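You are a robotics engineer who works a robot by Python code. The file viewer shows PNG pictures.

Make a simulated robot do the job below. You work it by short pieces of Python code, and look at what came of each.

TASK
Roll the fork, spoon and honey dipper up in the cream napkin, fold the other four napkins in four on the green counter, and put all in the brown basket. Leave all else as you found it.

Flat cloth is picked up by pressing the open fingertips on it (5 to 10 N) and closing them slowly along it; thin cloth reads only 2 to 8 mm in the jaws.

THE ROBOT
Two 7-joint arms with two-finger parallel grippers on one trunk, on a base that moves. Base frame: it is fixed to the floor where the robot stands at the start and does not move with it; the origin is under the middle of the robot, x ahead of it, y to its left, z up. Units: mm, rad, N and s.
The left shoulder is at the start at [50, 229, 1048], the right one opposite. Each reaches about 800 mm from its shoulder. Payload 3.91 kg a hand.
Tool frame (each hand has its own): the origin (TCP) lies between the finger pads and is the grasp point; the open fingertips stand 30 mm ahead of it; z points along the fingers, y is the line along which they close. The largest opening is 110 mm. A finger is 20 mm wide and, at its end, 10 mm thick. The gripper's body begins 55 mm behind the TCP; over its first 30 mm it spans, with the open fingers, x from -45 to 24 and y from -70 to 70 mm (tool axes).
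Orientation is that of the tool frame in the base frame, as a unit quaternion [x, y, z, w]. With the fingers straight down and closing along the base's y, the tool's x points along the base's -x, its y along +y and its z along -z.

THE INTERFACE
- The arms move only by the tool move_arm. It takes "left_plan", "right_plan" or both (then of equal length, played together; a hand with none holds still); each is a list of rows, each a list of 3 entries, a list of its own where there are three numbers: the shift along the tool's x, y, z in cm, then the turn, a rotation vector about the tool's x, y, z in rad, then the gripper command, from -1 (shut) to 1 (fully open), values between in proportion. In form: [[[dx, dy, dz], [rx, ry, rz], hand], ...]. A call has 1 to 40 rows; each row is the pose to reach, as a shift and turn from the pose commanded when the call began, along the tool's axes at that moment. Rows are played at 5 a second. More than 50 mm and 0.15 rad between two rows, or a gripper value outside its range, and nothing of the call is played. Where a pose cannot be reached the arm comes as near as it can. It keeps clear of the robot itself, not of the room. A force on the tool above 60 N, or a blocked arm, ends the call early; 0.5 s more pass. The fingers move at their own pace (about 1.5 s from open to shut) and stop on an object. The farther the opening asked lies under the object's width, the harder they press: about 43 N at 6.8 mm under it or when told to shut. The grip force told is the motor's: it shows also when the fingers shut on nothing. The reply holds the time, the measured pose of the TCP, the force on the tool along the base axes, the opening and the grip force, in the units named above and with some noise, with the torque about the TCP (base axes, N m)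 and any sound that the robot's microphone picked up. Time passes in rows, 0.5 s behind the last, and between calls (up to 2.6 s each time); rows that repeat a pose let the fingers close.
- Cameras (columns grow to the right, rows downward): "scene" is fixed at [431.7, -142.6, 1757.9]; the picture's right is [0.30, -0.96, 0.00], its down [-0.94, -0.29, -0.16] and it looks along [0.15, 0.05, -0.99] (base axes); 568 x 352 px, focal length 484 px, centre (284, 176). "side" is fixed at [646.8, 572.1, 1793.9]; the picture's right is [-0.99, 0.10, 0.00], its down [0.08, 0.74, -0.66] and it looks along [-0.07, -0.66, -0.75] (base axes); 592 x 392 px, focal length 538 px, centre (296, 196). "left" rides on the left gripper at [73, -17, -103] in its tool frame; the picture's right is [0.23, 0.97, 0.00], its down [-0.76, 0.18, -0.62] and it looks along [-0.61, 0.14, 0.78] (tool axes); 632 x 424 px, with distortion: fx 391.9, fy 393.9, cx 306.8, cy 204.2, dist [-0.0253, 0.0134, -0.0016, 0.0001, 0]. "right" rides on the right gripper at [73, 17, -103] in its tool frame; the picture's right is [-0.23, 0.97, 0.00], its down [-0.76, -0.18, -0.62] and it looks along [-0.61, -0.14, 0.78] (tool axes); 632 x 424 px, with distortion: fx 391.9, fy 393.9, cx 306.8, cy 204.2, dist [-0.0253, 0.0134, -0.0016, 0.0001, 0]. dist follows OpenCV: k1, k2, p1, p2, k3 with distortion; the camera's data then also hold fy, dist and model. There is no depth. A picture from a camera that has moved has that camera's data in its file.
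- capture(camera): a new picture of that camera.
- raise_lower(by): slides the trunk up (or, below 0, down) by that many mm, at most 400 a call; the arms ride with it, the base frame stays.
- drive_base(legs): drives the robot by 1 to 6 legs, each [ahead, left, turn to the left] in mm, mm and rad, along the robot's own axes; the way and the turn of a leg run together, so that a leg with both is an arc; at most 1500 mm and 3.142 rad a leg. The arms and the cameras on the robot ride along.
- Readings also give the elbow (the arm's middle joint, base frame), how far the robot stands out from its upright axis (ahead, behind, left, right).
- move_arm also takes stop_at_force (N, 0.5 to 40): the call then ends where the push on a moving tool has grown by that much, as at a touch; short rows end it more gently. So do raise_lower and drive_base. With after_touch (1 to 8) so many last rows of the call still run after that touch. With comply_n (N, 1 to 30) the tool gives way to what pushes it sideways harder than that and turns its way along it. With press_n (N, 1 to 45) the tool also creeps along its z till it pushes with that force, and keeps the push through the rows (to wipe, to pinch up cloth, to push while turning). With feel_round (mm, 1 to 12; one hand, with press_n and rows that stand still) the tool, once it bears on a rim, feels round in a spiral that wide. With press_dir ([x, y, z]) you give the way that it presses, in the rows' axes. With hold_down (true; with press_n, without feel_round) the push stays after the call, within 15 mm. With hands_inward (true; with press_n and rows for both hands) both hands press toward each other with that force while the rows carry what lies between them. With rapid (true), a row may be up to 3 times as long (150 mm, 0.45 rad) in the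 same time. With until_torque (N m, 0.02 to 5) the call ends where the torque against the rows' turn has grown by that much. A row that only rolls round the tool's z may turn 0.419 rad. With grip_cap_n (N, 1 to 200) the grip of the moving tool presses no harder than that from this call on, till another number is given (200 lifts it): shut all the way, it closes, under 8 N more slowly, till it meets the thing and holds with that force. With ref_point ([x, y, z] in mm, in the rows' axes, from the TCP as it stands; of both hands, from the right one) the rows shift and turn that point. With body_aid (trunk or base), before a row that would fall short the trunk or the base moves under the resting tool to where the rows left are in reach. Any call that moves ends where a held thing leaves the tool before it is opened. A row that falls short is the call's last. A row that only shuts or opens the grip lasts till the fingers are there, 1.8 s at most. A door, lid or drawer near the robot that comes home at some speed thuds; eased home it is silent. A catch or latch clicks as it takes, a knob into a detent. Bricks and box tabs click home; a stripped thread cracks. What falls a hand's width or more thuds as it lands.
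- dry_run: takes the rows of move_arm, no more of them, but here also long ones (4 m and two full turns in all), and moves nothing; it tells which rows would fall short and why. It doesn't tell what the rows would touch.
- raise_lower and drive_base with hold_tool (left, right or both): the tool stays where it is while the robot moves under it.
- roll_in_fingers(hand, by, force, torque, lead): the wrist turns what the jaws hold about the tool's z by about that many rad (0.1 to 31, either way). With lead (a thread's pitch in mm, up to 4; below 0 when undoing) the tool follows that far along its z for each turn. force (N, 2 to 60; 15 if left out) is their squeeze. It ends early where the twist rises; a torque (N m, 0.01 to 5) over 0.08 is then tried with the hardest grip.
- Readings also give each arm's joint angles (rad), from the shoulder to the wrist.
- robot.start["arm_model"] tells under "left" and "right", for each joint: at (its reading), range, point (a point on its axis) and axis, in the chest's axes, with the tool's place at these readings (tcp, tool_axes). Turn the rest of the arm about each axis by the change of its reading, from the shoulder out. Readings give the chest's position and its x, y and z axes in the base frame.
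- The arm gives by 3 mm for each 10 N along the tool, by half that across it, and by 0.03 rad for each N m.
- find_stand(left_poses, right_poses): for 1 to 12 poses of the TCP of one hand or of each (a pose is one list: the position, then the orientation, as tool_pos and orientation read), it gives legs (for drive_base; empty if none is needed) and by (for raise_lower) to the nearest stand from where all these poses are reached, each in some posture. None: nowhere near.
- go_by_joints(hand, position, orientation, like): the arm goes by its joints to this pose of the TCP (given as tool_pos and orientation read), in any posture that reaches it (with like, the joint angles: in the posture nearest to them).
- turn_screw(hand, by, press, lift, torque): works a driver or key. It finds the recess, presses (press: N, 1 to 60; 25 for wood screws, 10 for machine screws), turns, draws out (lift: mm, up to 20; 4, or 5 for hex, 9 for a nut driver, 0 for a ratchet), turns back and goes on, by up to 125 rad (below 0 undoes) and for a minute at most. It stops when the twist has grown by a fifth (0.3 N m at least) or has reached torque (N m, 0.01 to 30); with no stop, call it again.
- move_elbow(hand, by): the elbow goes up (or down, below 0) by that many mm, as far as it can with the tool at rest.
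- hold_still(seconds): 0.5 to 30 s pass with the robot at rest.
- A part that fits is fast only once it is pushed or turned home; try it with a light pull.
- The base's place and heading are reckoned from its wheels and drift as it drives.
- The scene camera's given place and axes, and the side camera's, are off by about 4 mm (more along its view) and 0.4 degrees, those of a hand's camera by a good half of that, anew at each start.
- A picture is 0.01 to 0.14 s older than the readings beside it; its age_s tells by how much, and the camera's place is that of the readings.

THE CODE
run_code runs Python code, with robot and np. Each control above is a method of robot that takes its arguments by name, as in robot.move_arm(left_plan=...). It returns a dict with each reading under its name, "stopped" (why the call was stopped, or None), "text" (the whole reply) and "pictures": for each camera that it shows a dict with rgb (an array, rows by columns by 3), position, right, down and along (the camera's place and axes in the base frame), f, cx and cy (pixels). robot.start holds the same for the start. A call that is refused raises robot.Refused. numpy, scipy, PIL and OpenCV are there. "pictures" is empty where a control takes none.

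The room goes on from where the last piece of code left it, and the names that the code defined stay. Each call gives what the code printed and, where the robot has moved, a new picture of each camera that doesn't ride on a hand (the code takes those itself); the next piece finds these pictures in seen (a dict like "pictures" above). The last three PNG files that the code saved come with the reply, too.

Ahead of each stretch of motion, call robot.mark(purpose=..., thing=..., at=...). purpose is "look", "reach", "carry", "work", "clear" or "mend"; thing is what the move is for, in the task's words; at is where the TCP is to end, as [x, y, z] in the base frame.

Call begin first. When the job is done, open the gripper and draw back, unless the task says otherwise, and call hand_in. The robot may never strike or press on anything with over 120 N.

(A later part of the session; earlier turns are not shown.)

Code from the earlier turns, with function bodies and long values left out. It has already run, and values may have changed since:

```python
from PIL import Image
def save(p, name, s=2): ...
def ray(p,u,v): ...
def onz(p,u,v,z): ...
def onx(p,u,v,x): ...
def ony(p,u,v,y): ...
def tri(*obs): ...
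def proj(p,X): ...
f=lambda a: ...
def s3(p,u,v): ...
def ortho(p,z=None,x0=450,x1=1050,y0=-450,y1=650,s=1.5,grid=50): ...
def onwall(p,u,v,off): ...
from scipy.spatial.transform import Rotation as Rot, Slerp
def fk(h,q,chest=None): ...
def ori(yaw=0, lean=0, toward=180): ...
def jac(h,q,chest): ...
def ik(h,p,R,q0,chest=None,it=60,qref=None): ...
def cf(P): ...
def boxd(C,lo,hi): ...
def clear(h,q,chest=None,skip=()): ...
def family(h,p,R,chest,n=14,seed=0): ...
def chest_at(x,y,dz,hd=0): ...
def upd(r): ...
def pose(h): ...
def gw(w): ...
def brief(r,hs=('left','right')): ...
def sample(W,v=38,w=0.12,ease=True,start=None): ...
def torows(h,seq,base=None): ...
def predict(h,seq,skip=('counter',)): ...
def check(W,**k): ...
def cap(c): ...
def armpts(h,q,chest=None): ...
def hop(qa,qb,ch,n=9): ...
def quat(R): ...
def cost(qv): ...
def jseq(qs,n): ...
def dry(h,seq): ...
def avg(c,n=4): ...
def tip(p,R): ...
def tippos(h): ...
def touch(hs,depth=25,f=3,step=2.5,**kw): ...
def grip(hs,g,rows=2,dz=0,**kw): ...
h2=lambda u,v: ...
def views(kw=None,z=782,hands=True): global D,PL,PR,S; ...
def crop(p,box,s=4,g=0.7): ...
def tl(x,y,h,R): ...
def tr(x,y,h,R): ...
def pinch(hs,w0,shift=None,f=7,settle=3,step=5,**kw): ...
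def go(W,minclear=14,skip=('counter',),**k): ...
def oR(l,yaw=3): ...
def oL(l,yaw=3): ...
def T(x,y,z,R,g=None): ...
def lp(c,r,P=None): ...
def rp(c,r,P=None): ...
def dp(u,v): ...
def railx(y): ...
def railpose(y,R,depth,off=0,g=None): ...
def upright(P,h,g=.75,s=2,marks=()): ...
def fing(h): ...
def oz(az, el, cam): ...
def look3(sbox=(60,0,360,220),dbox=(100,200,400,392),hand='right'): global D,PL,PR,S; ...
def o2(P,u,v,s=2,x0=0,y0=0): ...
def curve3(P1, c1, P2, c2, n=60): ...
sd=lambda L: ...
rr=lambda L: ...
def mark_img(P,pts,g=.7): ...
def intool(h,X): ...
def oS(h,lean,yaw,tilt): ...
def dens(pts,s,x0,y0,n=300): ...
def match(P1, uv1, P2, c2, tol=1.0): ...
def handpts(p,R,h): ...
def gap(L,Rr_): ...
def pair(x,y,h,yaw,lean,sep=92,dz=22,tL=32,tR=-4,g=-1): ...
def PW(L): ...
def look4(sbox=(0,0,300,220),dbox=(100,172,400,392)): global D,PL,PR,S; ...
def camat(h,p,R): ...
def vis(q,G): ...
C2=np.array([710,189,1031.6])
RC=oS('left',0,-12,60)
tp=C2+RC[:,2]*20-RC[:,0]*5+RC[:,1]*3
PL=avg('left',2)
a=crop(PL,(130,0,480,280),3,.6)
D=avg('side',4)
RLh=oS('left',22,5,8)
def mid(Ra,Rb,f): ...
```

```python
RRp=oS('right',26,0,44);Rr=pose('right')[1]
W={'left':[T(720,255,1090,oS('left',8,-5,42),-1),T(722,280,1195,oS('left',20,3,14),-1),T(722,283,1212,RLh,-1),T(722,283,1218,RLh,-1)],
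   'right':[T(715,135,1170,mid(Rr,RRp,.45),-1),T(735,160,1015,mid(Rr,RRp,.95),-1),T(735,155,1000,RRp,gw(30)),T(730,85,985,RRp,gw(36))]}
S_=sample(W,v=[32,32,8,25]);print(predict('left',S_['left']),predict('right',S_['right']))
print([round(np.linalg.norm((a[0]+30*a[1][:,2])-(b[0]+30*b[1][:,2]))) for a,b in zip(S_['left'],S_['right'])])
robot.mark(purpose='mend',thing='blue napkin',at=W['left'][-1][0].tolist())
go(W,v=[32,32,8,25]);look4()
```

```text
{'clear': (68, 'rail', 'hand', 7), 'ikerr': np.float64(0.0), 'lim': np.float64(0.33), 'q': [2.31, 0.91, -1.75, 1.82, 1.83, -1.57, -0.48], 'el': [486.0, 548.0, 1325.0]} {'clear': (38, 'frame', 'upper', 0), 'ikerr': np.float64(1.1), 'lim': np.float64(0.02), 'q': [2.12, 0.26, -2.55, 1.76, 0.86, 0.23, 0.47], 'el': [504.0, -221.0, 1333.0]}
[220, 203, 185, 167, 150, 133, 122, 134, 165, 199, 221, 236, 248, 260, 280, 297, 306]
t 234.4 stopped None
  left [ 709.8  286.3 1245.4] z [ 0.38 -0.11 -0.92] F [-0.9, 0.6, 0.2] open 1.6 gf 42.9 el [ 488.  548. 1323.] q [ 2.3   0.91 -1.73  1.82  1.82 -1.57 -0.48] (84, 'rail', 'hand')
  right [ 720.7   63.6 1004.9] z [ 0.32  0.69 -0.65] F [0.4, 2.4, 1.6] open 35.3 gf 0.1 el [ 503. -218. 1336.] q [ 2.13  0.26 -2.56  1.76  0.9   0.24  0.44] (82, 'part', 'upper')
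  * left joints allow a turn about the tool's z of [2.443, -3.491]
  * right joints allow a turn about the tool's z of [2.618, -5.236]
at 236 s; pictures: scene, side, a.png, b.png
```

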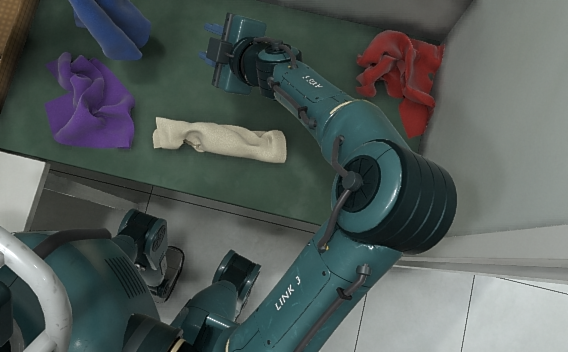

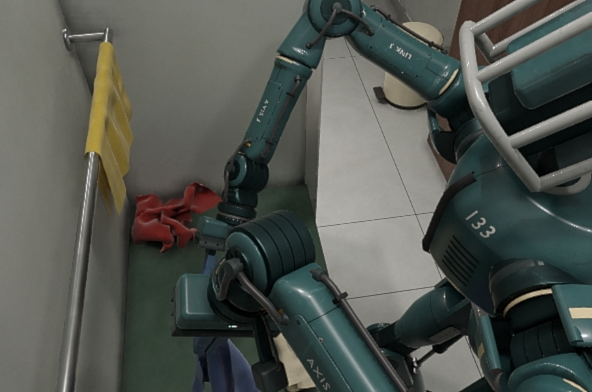

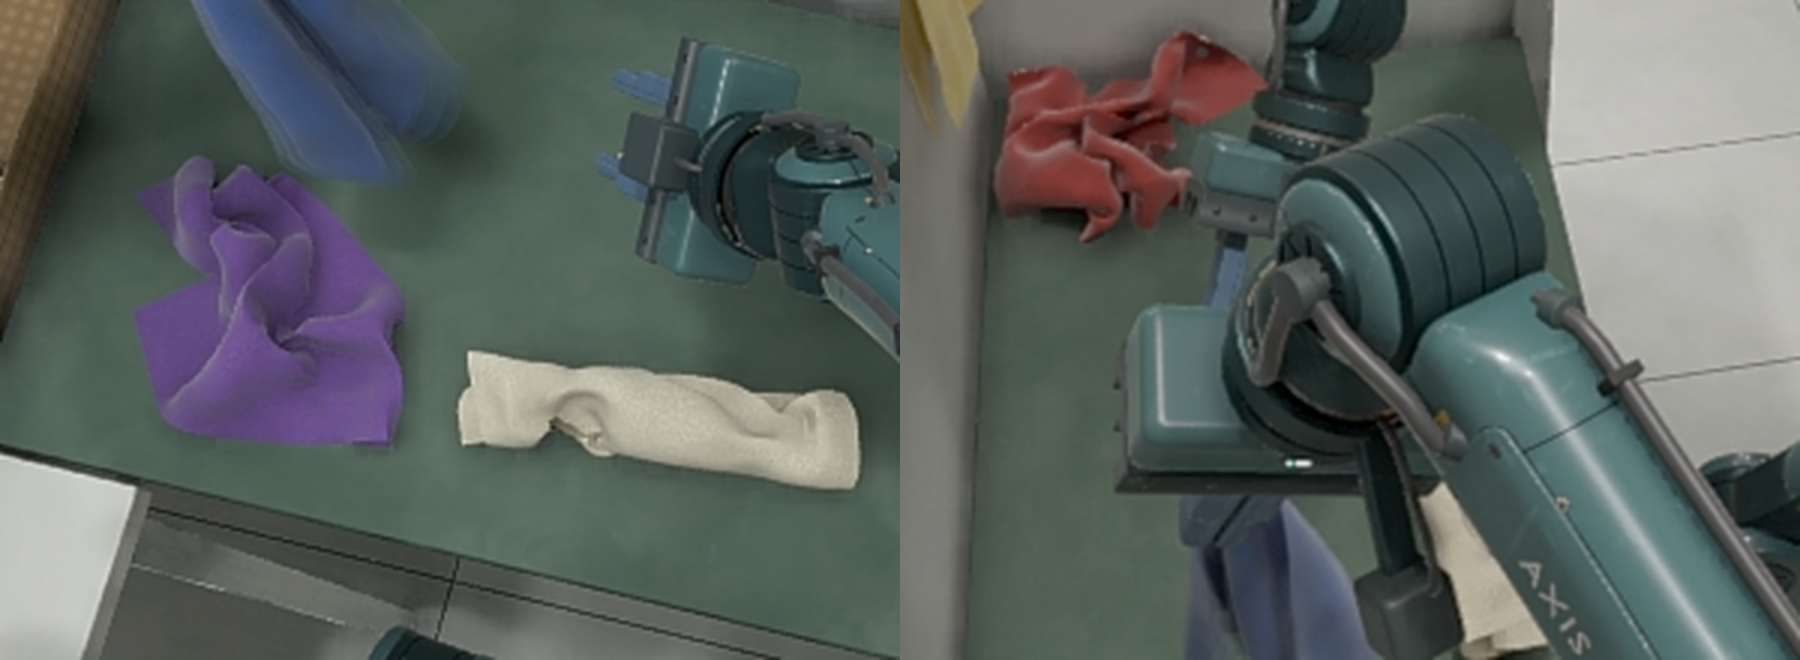

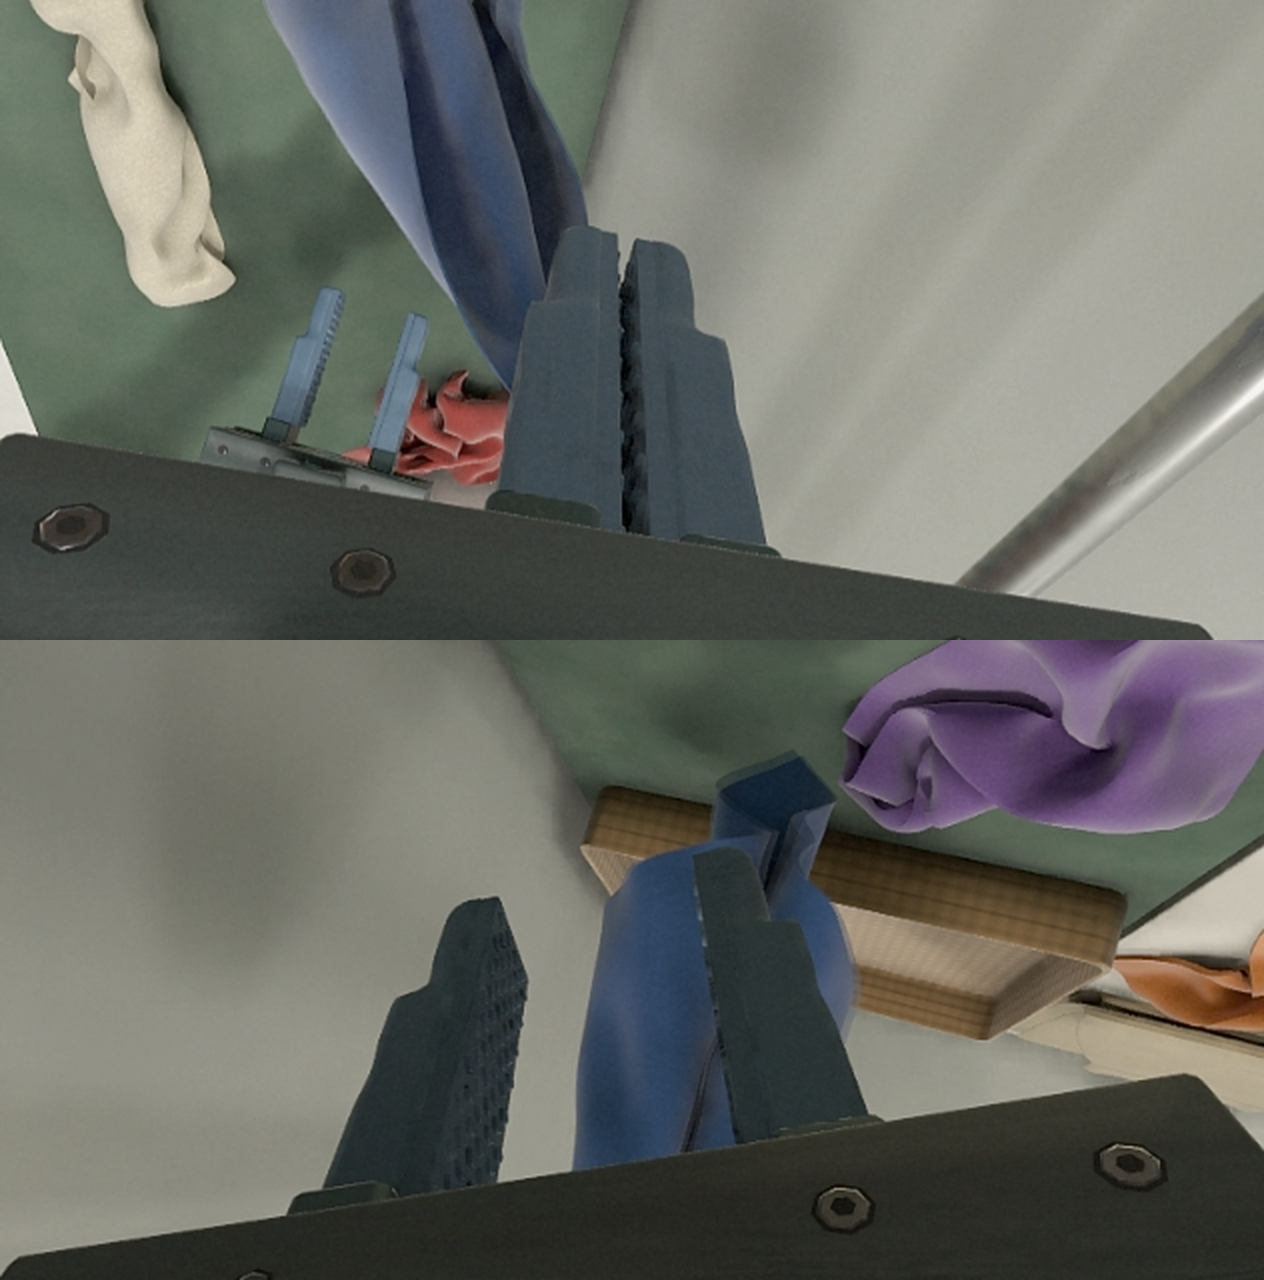

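```python
PL=avg('left',2);PR=avg('right',2);D=avg('side',3);S=avg('scene',3);PB=PR
Image.fromarray(np.concatenate([crop(PL,(100,0,340,220),4,.55),crop(PR,(250,30,470,250),4,.55)],1)).save('a.png')
Image.fromarray(np.concatenate([crop(D,(170,312,290,392),7,.6),crop(S,(50,0,170,80),7,.6)],1)).save('b.png')
for uv in [(583,208),(1112,330),(990,358),(1127,255),(605,148)]:
    print(uv,[onz(*o2(PR,*uv),z).round().tolist() for z in (780,845,855)])
```

```text
(583, 208) [[931.0, 688.0, 780.0], [867.0, 484.0, 845.0], [857.0, 452.0, 855.0]]
(1112, 330) [[431.0, 671.0, 780.0], [503.0, 471.0, 845.0], [515.0, 440.0, 855.0]]
(990, 358) [[476.0, 869.0, 780.0], [536.0, 615.0, 845.0], [545.0, 576.0, 855.0]]
(1127, 255) [[493.0, 507.0, 780.0], [548.0, 352.0, 845.0], [557.0, 328.0, 855.0]]
(605, 148) [[877.0, 526.0, 780.0], [828.0, 366.0, 845.0], [820.0, 341.0, 855.0]]
at 238 s; pictures: a.png, b.png
```

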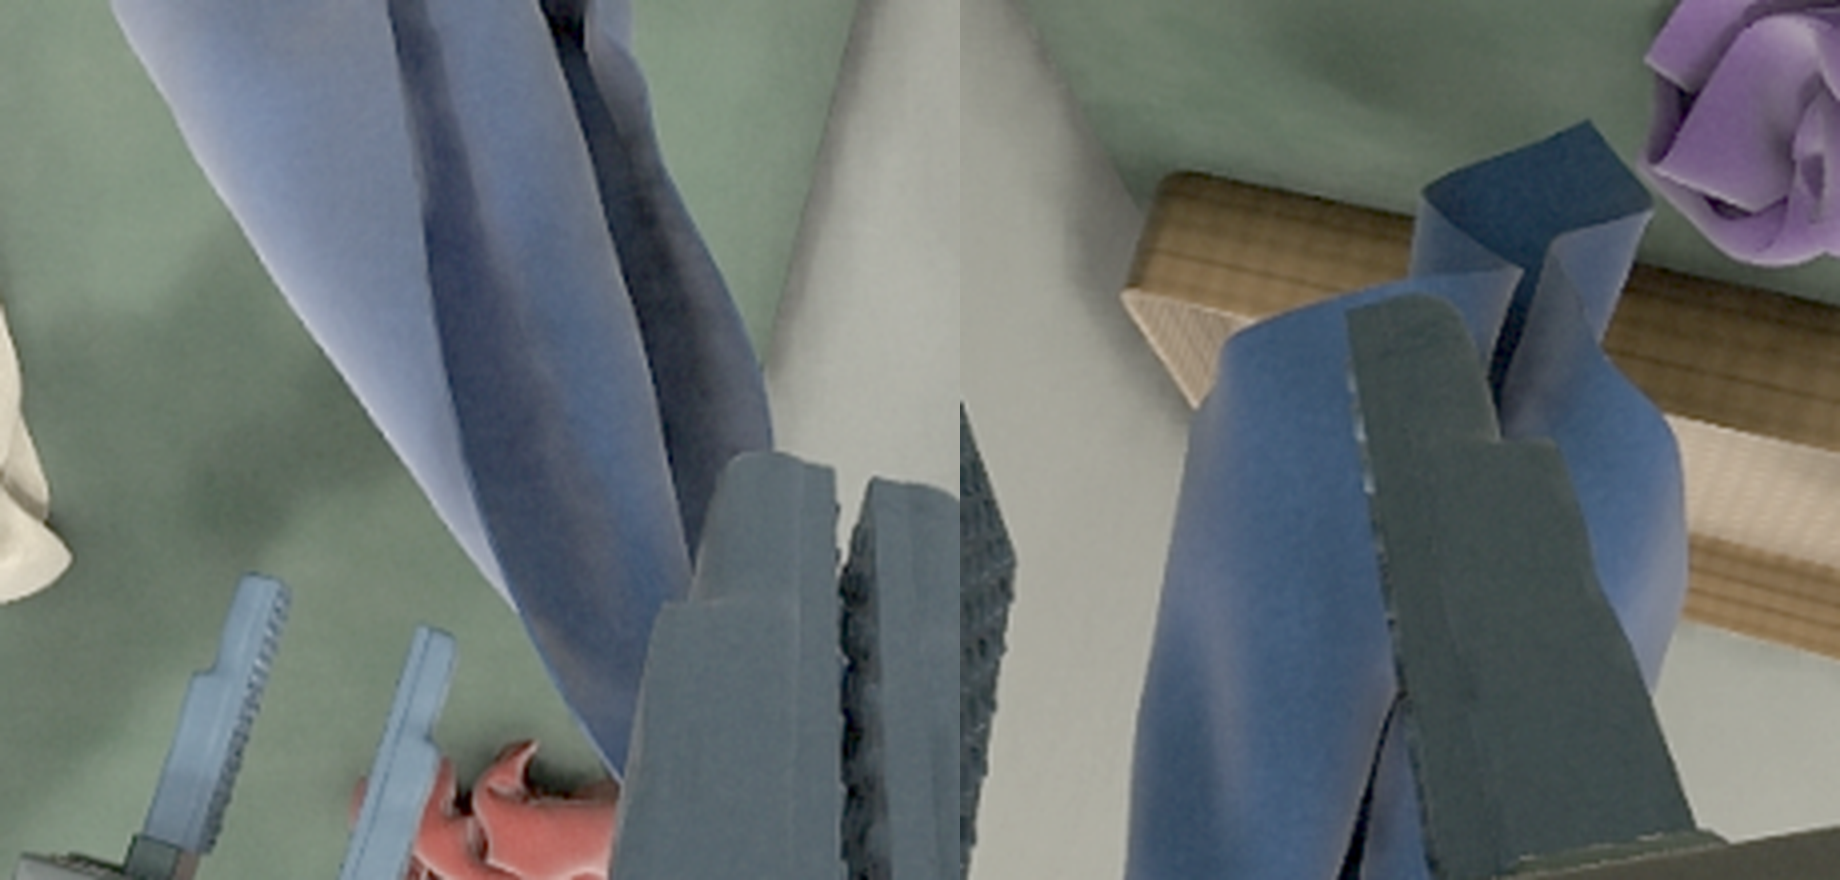

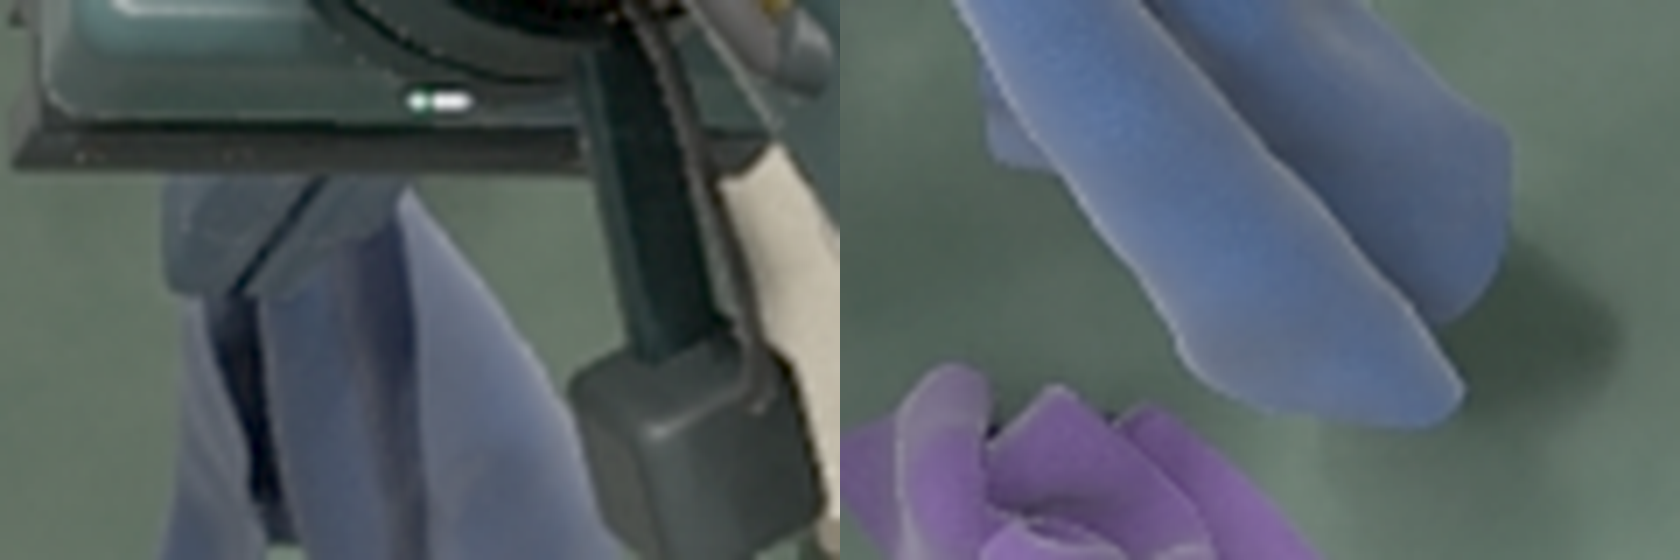

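```python
RL2=ori(-90+5+135,14,170)
W={'left':[T(712,258,1218,ori(-90+5+67,18,175),-1),T(705,235,1218,RL2,-1)],'right':[T(705,80,975,oS('right',28,0,48),gw(34)),T(680,75,965,oS('right',30,0,50),gw(32))]}
S_=sample(W);print(predict('left',S_['left']),predict('right',S_['right']))
robot.mark(purpose='work',thing='blue napkin',at=W['left'][-1][0].tolist())
go(W,w=0.125);
robot.hold_still(seconds=0.5) if False else None
PL=avg('left',1);PR=avg('right',1);D=avg('side',2);S=avg('scene',2)
Image.fromarray(crop(PR,(130,0,530,280),3,.55)).save('a.png')
Image.fromarray(np.concatenate([crop(D,(170,292,310,392),6,.6),crop(S,(70,0,210,100),6,.6)],1)).save('b.png')
```

```text
{'clear': (78, 'rail', 'hand', 4), 'ikerr': np.float64(0.0), 'lim': np.float64(0.4), 'q': [2.44, 0.68, -1.94, 1.69, 2.05, -1.56, 1.92], 'el': [495.0, 494.0, 1377.0]} {'clear': (-3, 'frame', 'upper', 21), 'ikerr': np.float64(0.3), 'lim': np.float64(0.02), 'q': [1.9, 0.57, -2.33, 1.95, 0.79, 0.05, 0.17], 'el': [486.0, -305.0, 1262.0]}
Traceback (most recent call last):
  File "code121", line 6, in <module>
    go(W,w=0.125);
    ~~^^^^^^^^^^^
  File "code57", line 7, in go
    if pr['clear'][0]<min(minclear,c0-1): raise RuntimeError('clearance %s %s'%(h,pr))
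                                          ^^^^^^^^^^^^^^^^^^^^^^^^^^^^^^^^^^^^^^^^^^^^
RuntimeError: clearance right {'clear': (-3, 'frame', 'upper', 20), 'ikerr': np.float64(0.3), 'lim': np.float64(0.02), 'q': [1.9, 0.57, -2.33, 1.95, 0.8, 0.05, 0.17], 'el': [486.0, -305.0, 1262.0]}
at 238 s; pictures: none, as the robot has not moved
```

```python
W={'left':[T(722,265,1218,ori(-90+5+67,18,175),-1),T(725,245,1218,RL2,-1)]}
robot.mark(purpose='work',thing='blue napkin',at=W['left'][-1][0].tolist())
go(W,w=0.125);
def snap3(rbox=(130,0,530,280),dbox=(170,292,310,392),sbox=(70,0,210,100),hand='right'):
    global PL,PR,S,D
    D=avg('side',2);S=avg('scene',2);PL=cap('left');PR=cap('right')
    Image.fromarray(crop(PR if hand=='right' else PL,rbox,3,.55)).save('a.png')
    Image.fromarray(np.concatenate([crop(D,dbox,6,.6),crop(S,sbox,6,.6)],1)).save('b.png')
snap3()
```

```text
t 242.1 stopped None
  left [ 718.   246.2 1247.2] z [ 0.24 -0.04 -0.97] F [-0.4, 0.4, 0.1] open 1.6 gf 43.1 el [ 500.  493. 1372.] q [ 2.41  0.68 -1.95  1.62  2.04 -1.56  1.85] (58, 'rail', 'hand')
  * left joints allow a turn about the tool's z of [4.887, -1.396]
at 243 s; pictures: scene, side, a.png, b.png
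```

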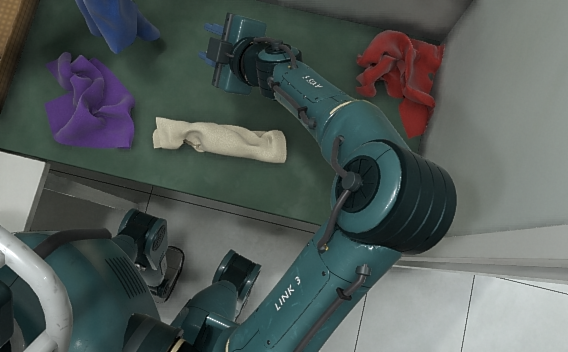

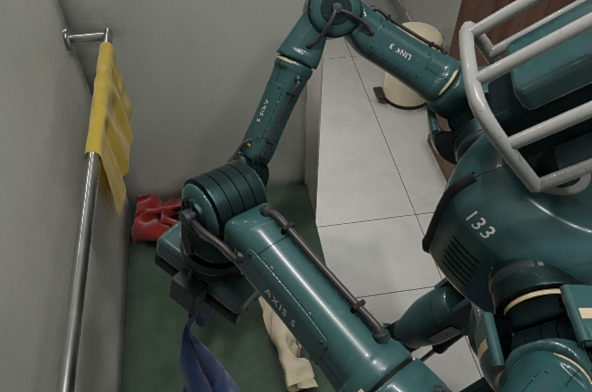

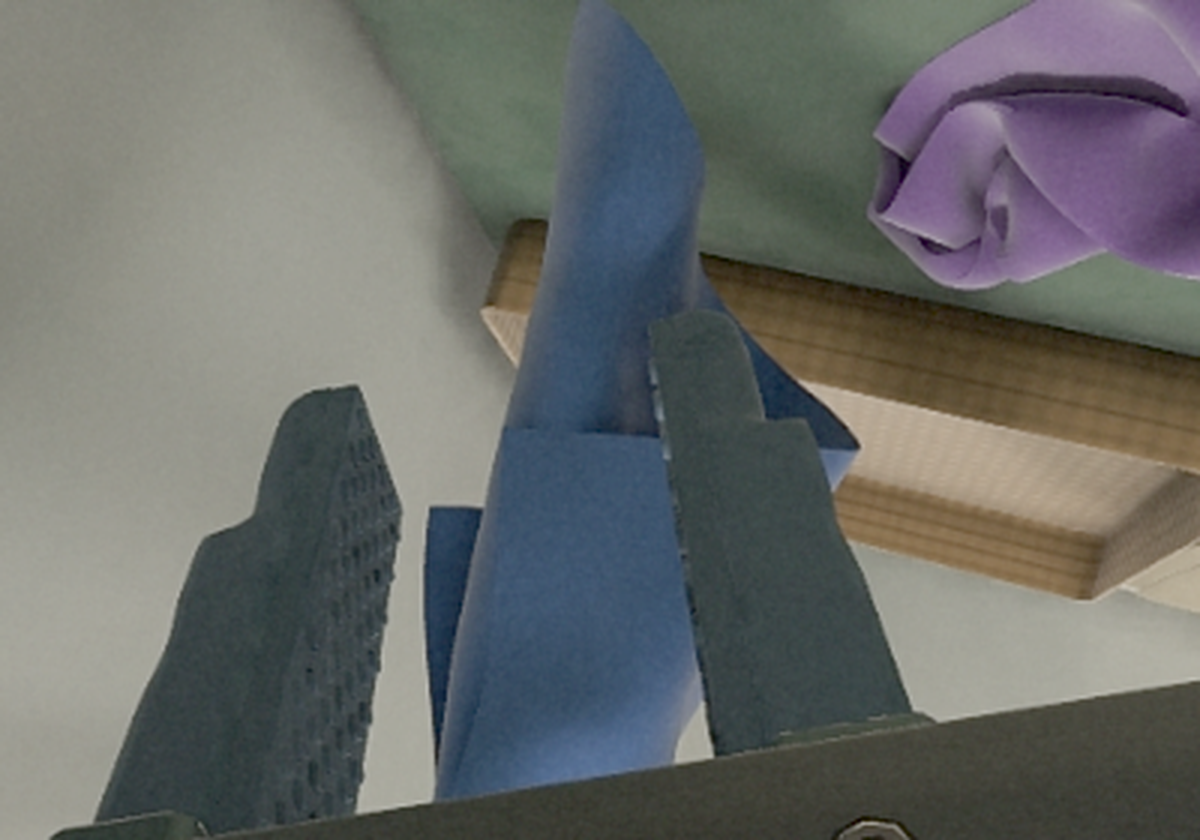

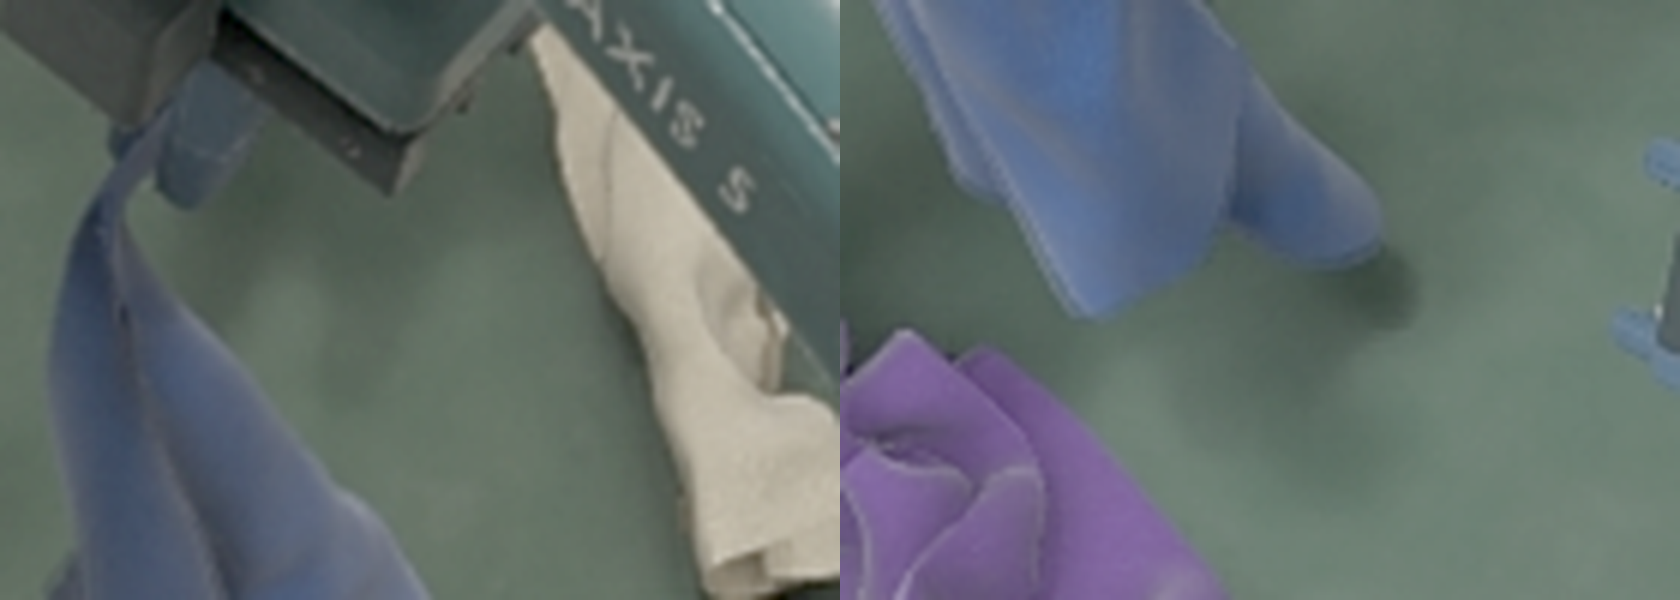

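```python
PR_prev=PR
snap3(dbox=(150,292,290,392))
Image.fromarray(crop(PL,(0,0,632,300),2,.6)).save('c.png')
```

```text
at 243 s; pictures: a.png, b.png, c.png
```

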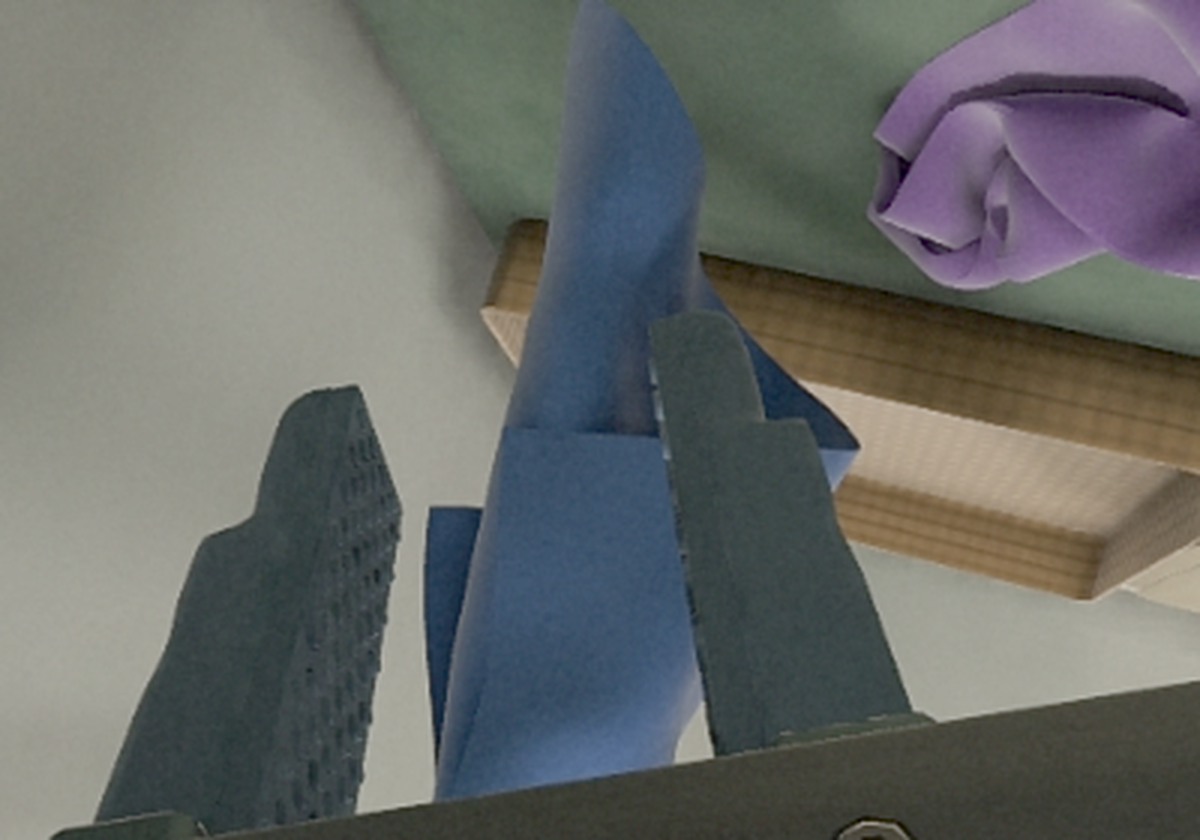

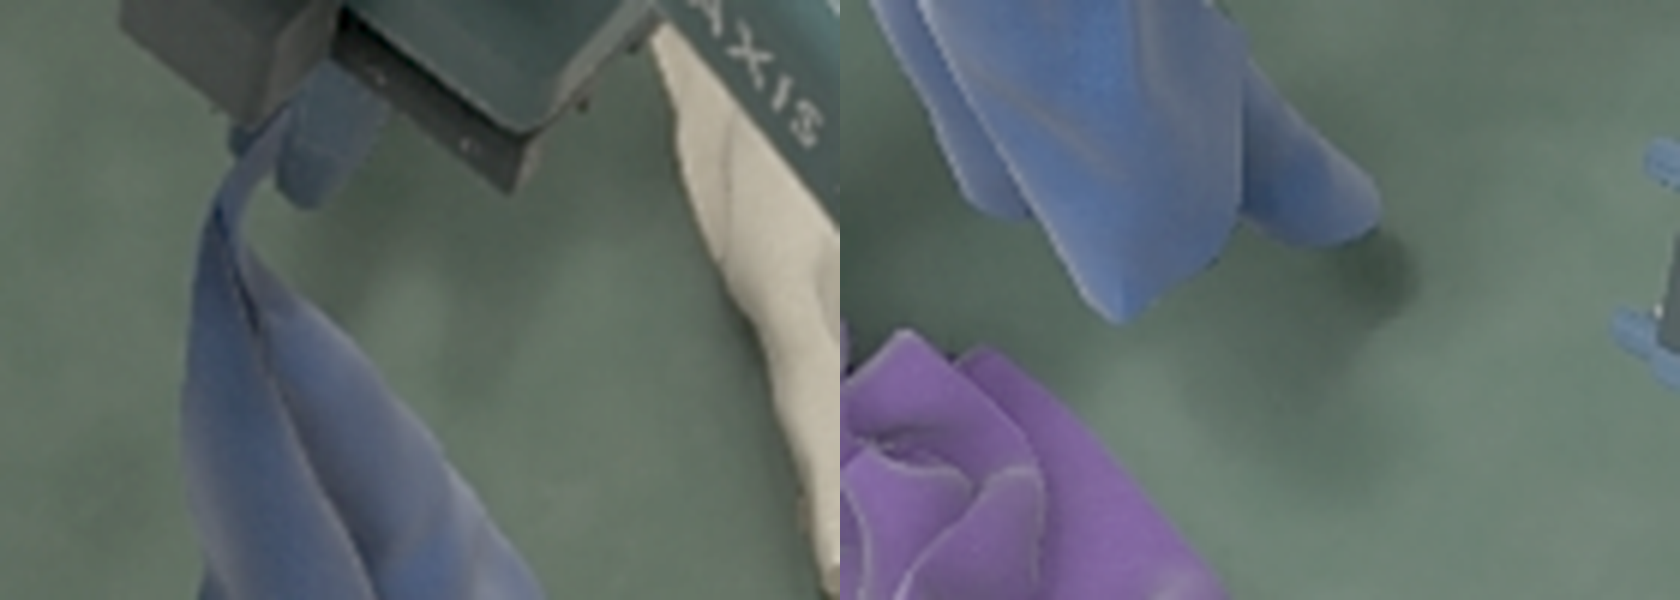

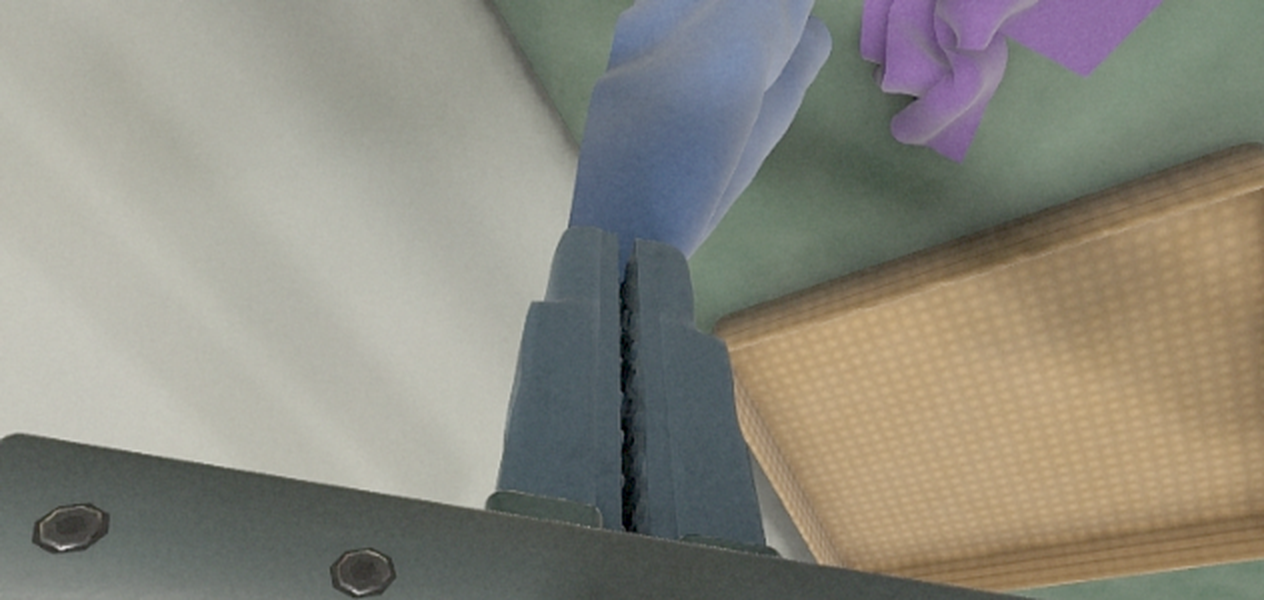

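```python
S=avg('scene',8);PR=avg('right',3)
Image.fromarray(crop(S,(85,0,175,70),11,.6)).save('a.png')
print(tri(o2(PR,503,428,3,130,0),o2(S,405,35,6,70,0)))
cS=dens([(405,35),(408,120),(400,220),(350,275),(280,320)],6,70,0)
for uv in dens([(503,428),(580,432),(660,437),(760,445),(860,450)],3,130,0,7): print(match(PR,uv,S,cS))
print('far corner',[ony(*o2(PR,428,507,3,130,0),y).round() for y in (260,300,340)])
print('tip',tri(o2(PR,590,-8,3,130,0),o2(S,530,225,6,70,0)))
# basket from the left camera
for uv in [(716,322),(1250,143),(830,565),(1264,520),(1264,555),(960,588),(735,350),(1264,190)]: print(uv,[onz(*o2(PL,*uv),z).round().tolist() for z in (785,838)])
```

```text
(array([773.8, 238.2, 951.9]), [1.5, 1.5])
('near', np.float64(3.0), [773.8, 238.2, 951.9])
[[758.6, 233.3, 950.2]]
[[742.3, 227.2, 948.7]]
[[727.0, 222.2, 947.2]]
[[713.0, 224.1, 944.3]]
[[699.0, 234.5, 938.8]]
[[684.2, 251.5, 931.0]]
far corner [array([795., 260., 975.]), array([808., 300., 970.]), array([820., 340., 964.])]
tip (array([778.6, 231.3, 831.2]), [7.5, 7.5])
(716, 322) [[883.0, 522.0, 785.0], [862.0, 490.0, 838.0]]
(1250, 143) [[506.0, 500.0, 785.0], [520.0, 470.0, 838.0]]
(830, 565) [[887.0, 859.0, 785.0], [866.0, 795.0, 838.0]]
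(1264, 520) [[502.0, 868.0, 785.0], [517.0, 802.0, 838.0]]
(1264, 555) [[503.0, 916.0, 785.0], [518.0, 847.0, 838.0]]
(960, 588) [[766.0, 921.0, 785.0], [755.0, 851.0, 838.0]]
(735, 350) [[879.0, 555.0, 785.0], [858.0, 520.0, 838.0]]
(1264, 190) [[499.0, 537.0, 785.0], [514.0, 503.0, 838.0]]
at 243 s; pictures: a.png
```

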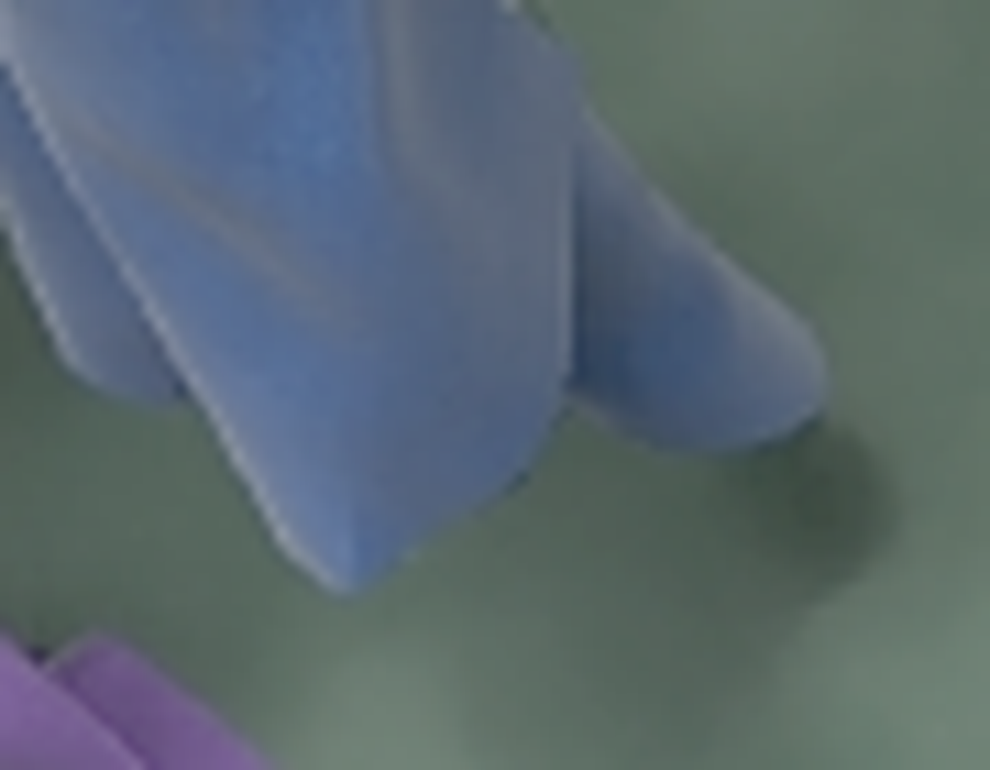

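```python
RL3=ori(-90+5+58,15,172)
W={'left':[T(685,255,1218,RL3,-1)]}
robot.mark(purpose='work',thing='blue napkin',at=W['left'][-1][0].tolist())
go(W,w=0.1);
snap3(dbox=(150,292,290,392))
snap3(dbox=(150,292,290,392))
```

```text
t 246.3 stopped None
  left [ 677.3  255.6 1247.2] z [ 0.26 -0.04 -0.96] F [-0.5, 0.3, 0.1] open 1.6 gf 42.5 el [ 494.  520. 1352.] q [ 2.37  0.79 -1.78  1.8   1.97 -1.65  0.64] (104, 'rail', 'hand')
  * left joints allow a turn about the tool's z of [3.665, -2.443]
at 248 s; pictures: scene, side, a.png, b.png
```

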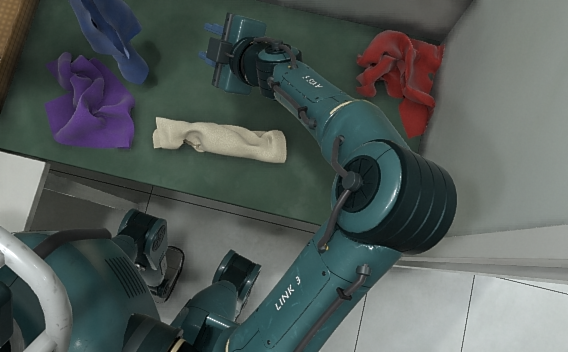

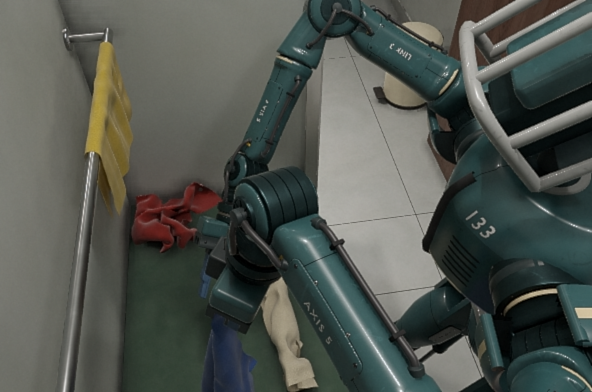

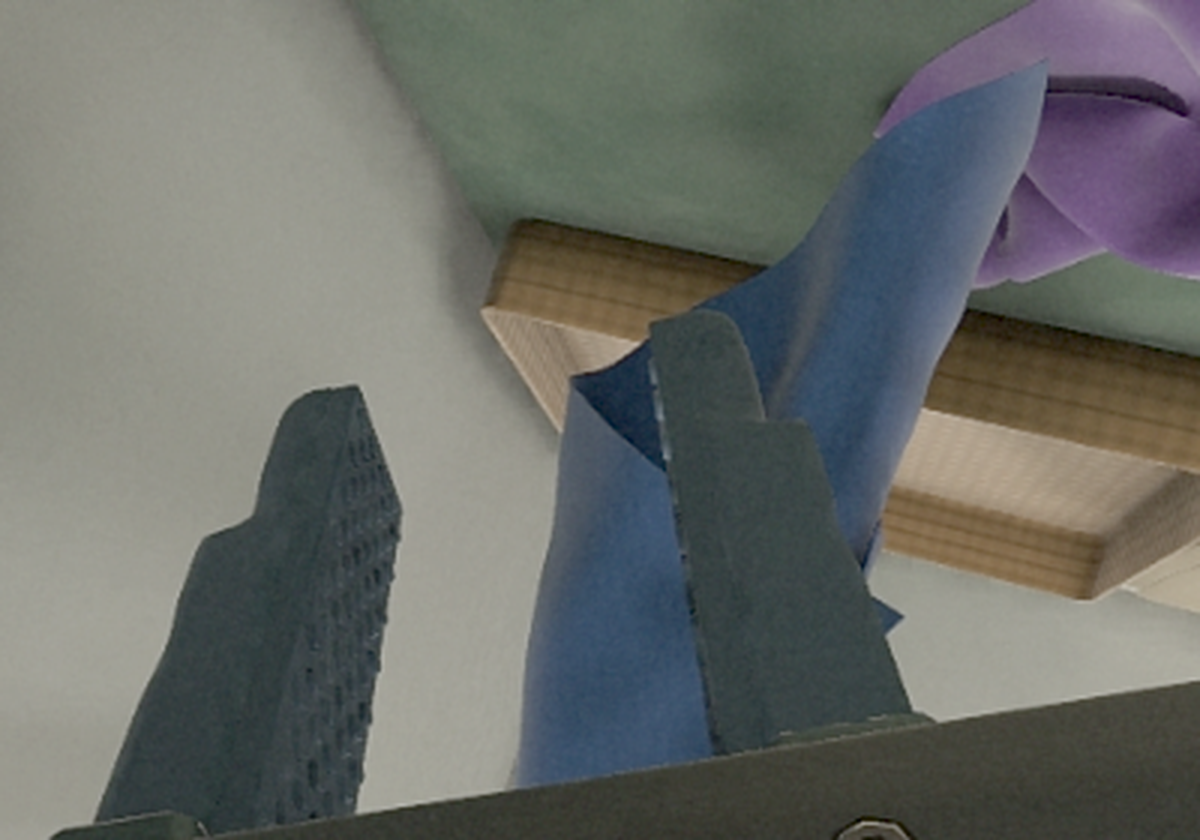

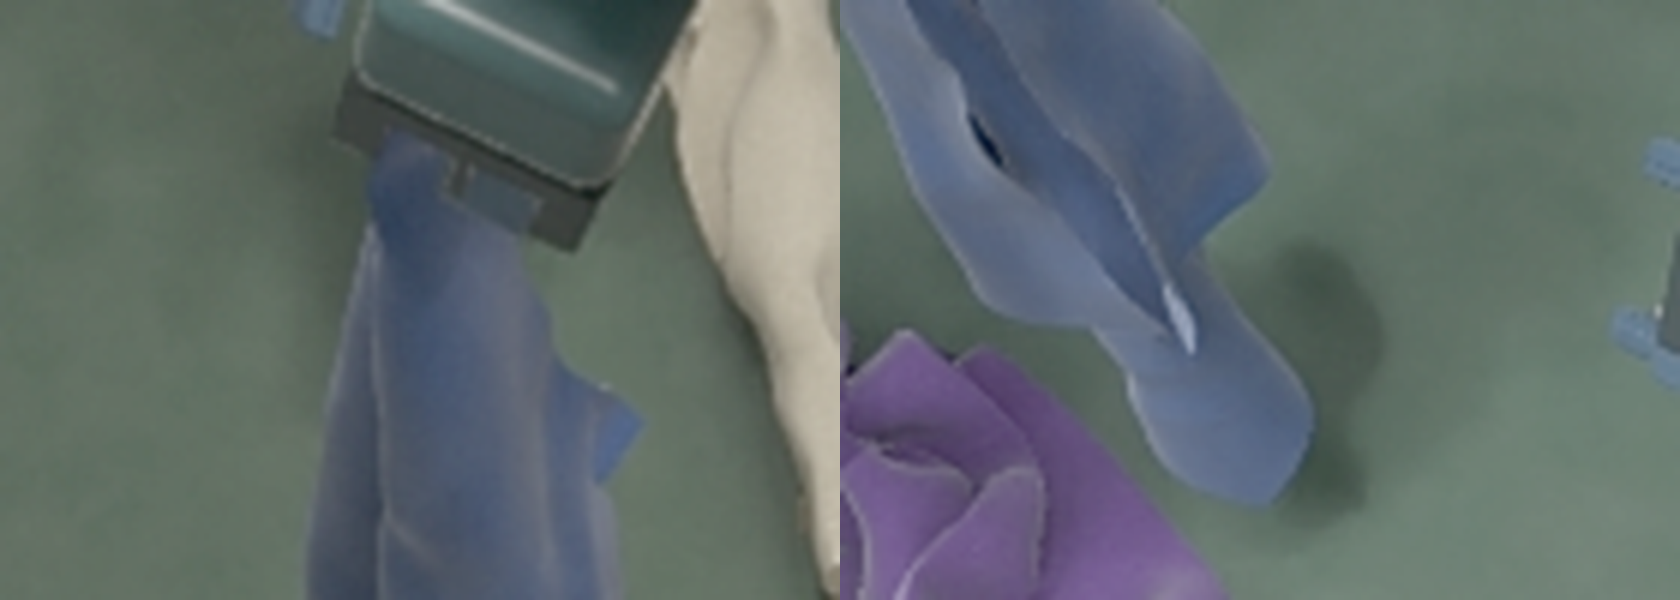

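```python
S=avg('scene',8);D=avg('side',6);PR=avg('right',3)
Image.fromarray(np.concatenate([crop(S,(95,10,165,80),12,.6),crop(D,(220,322,290,392),12,.6)],1)).save('a.png')
Image.fromarray(crop(PR,(290,100,450,270),6,.5)).save('b.png')
print('corner',tri(o2(PR,902,617,3,130,0),o2(S,353,352,6,70,0),o2(D,643,425,6,150,292)))
print('bend',tri(o2(PR,575,378,3,130,0),o2(S,430,175,6,70,0)))
print('low',tri(o2(PR,1046,62,3,130,0),o2(S,428,505,6,70,0)))
```

```text
corner (array([667.7, 202.7, 980.1]), [2.0, 4.0, 4.0])
bend (array([748.1, 223. , 936.3]), [9.2, 9.2])
low (array([667.1, 230.7, 829.9]), [0.3, 0.3])
at 248 s; pictures: a.png, b.png
```

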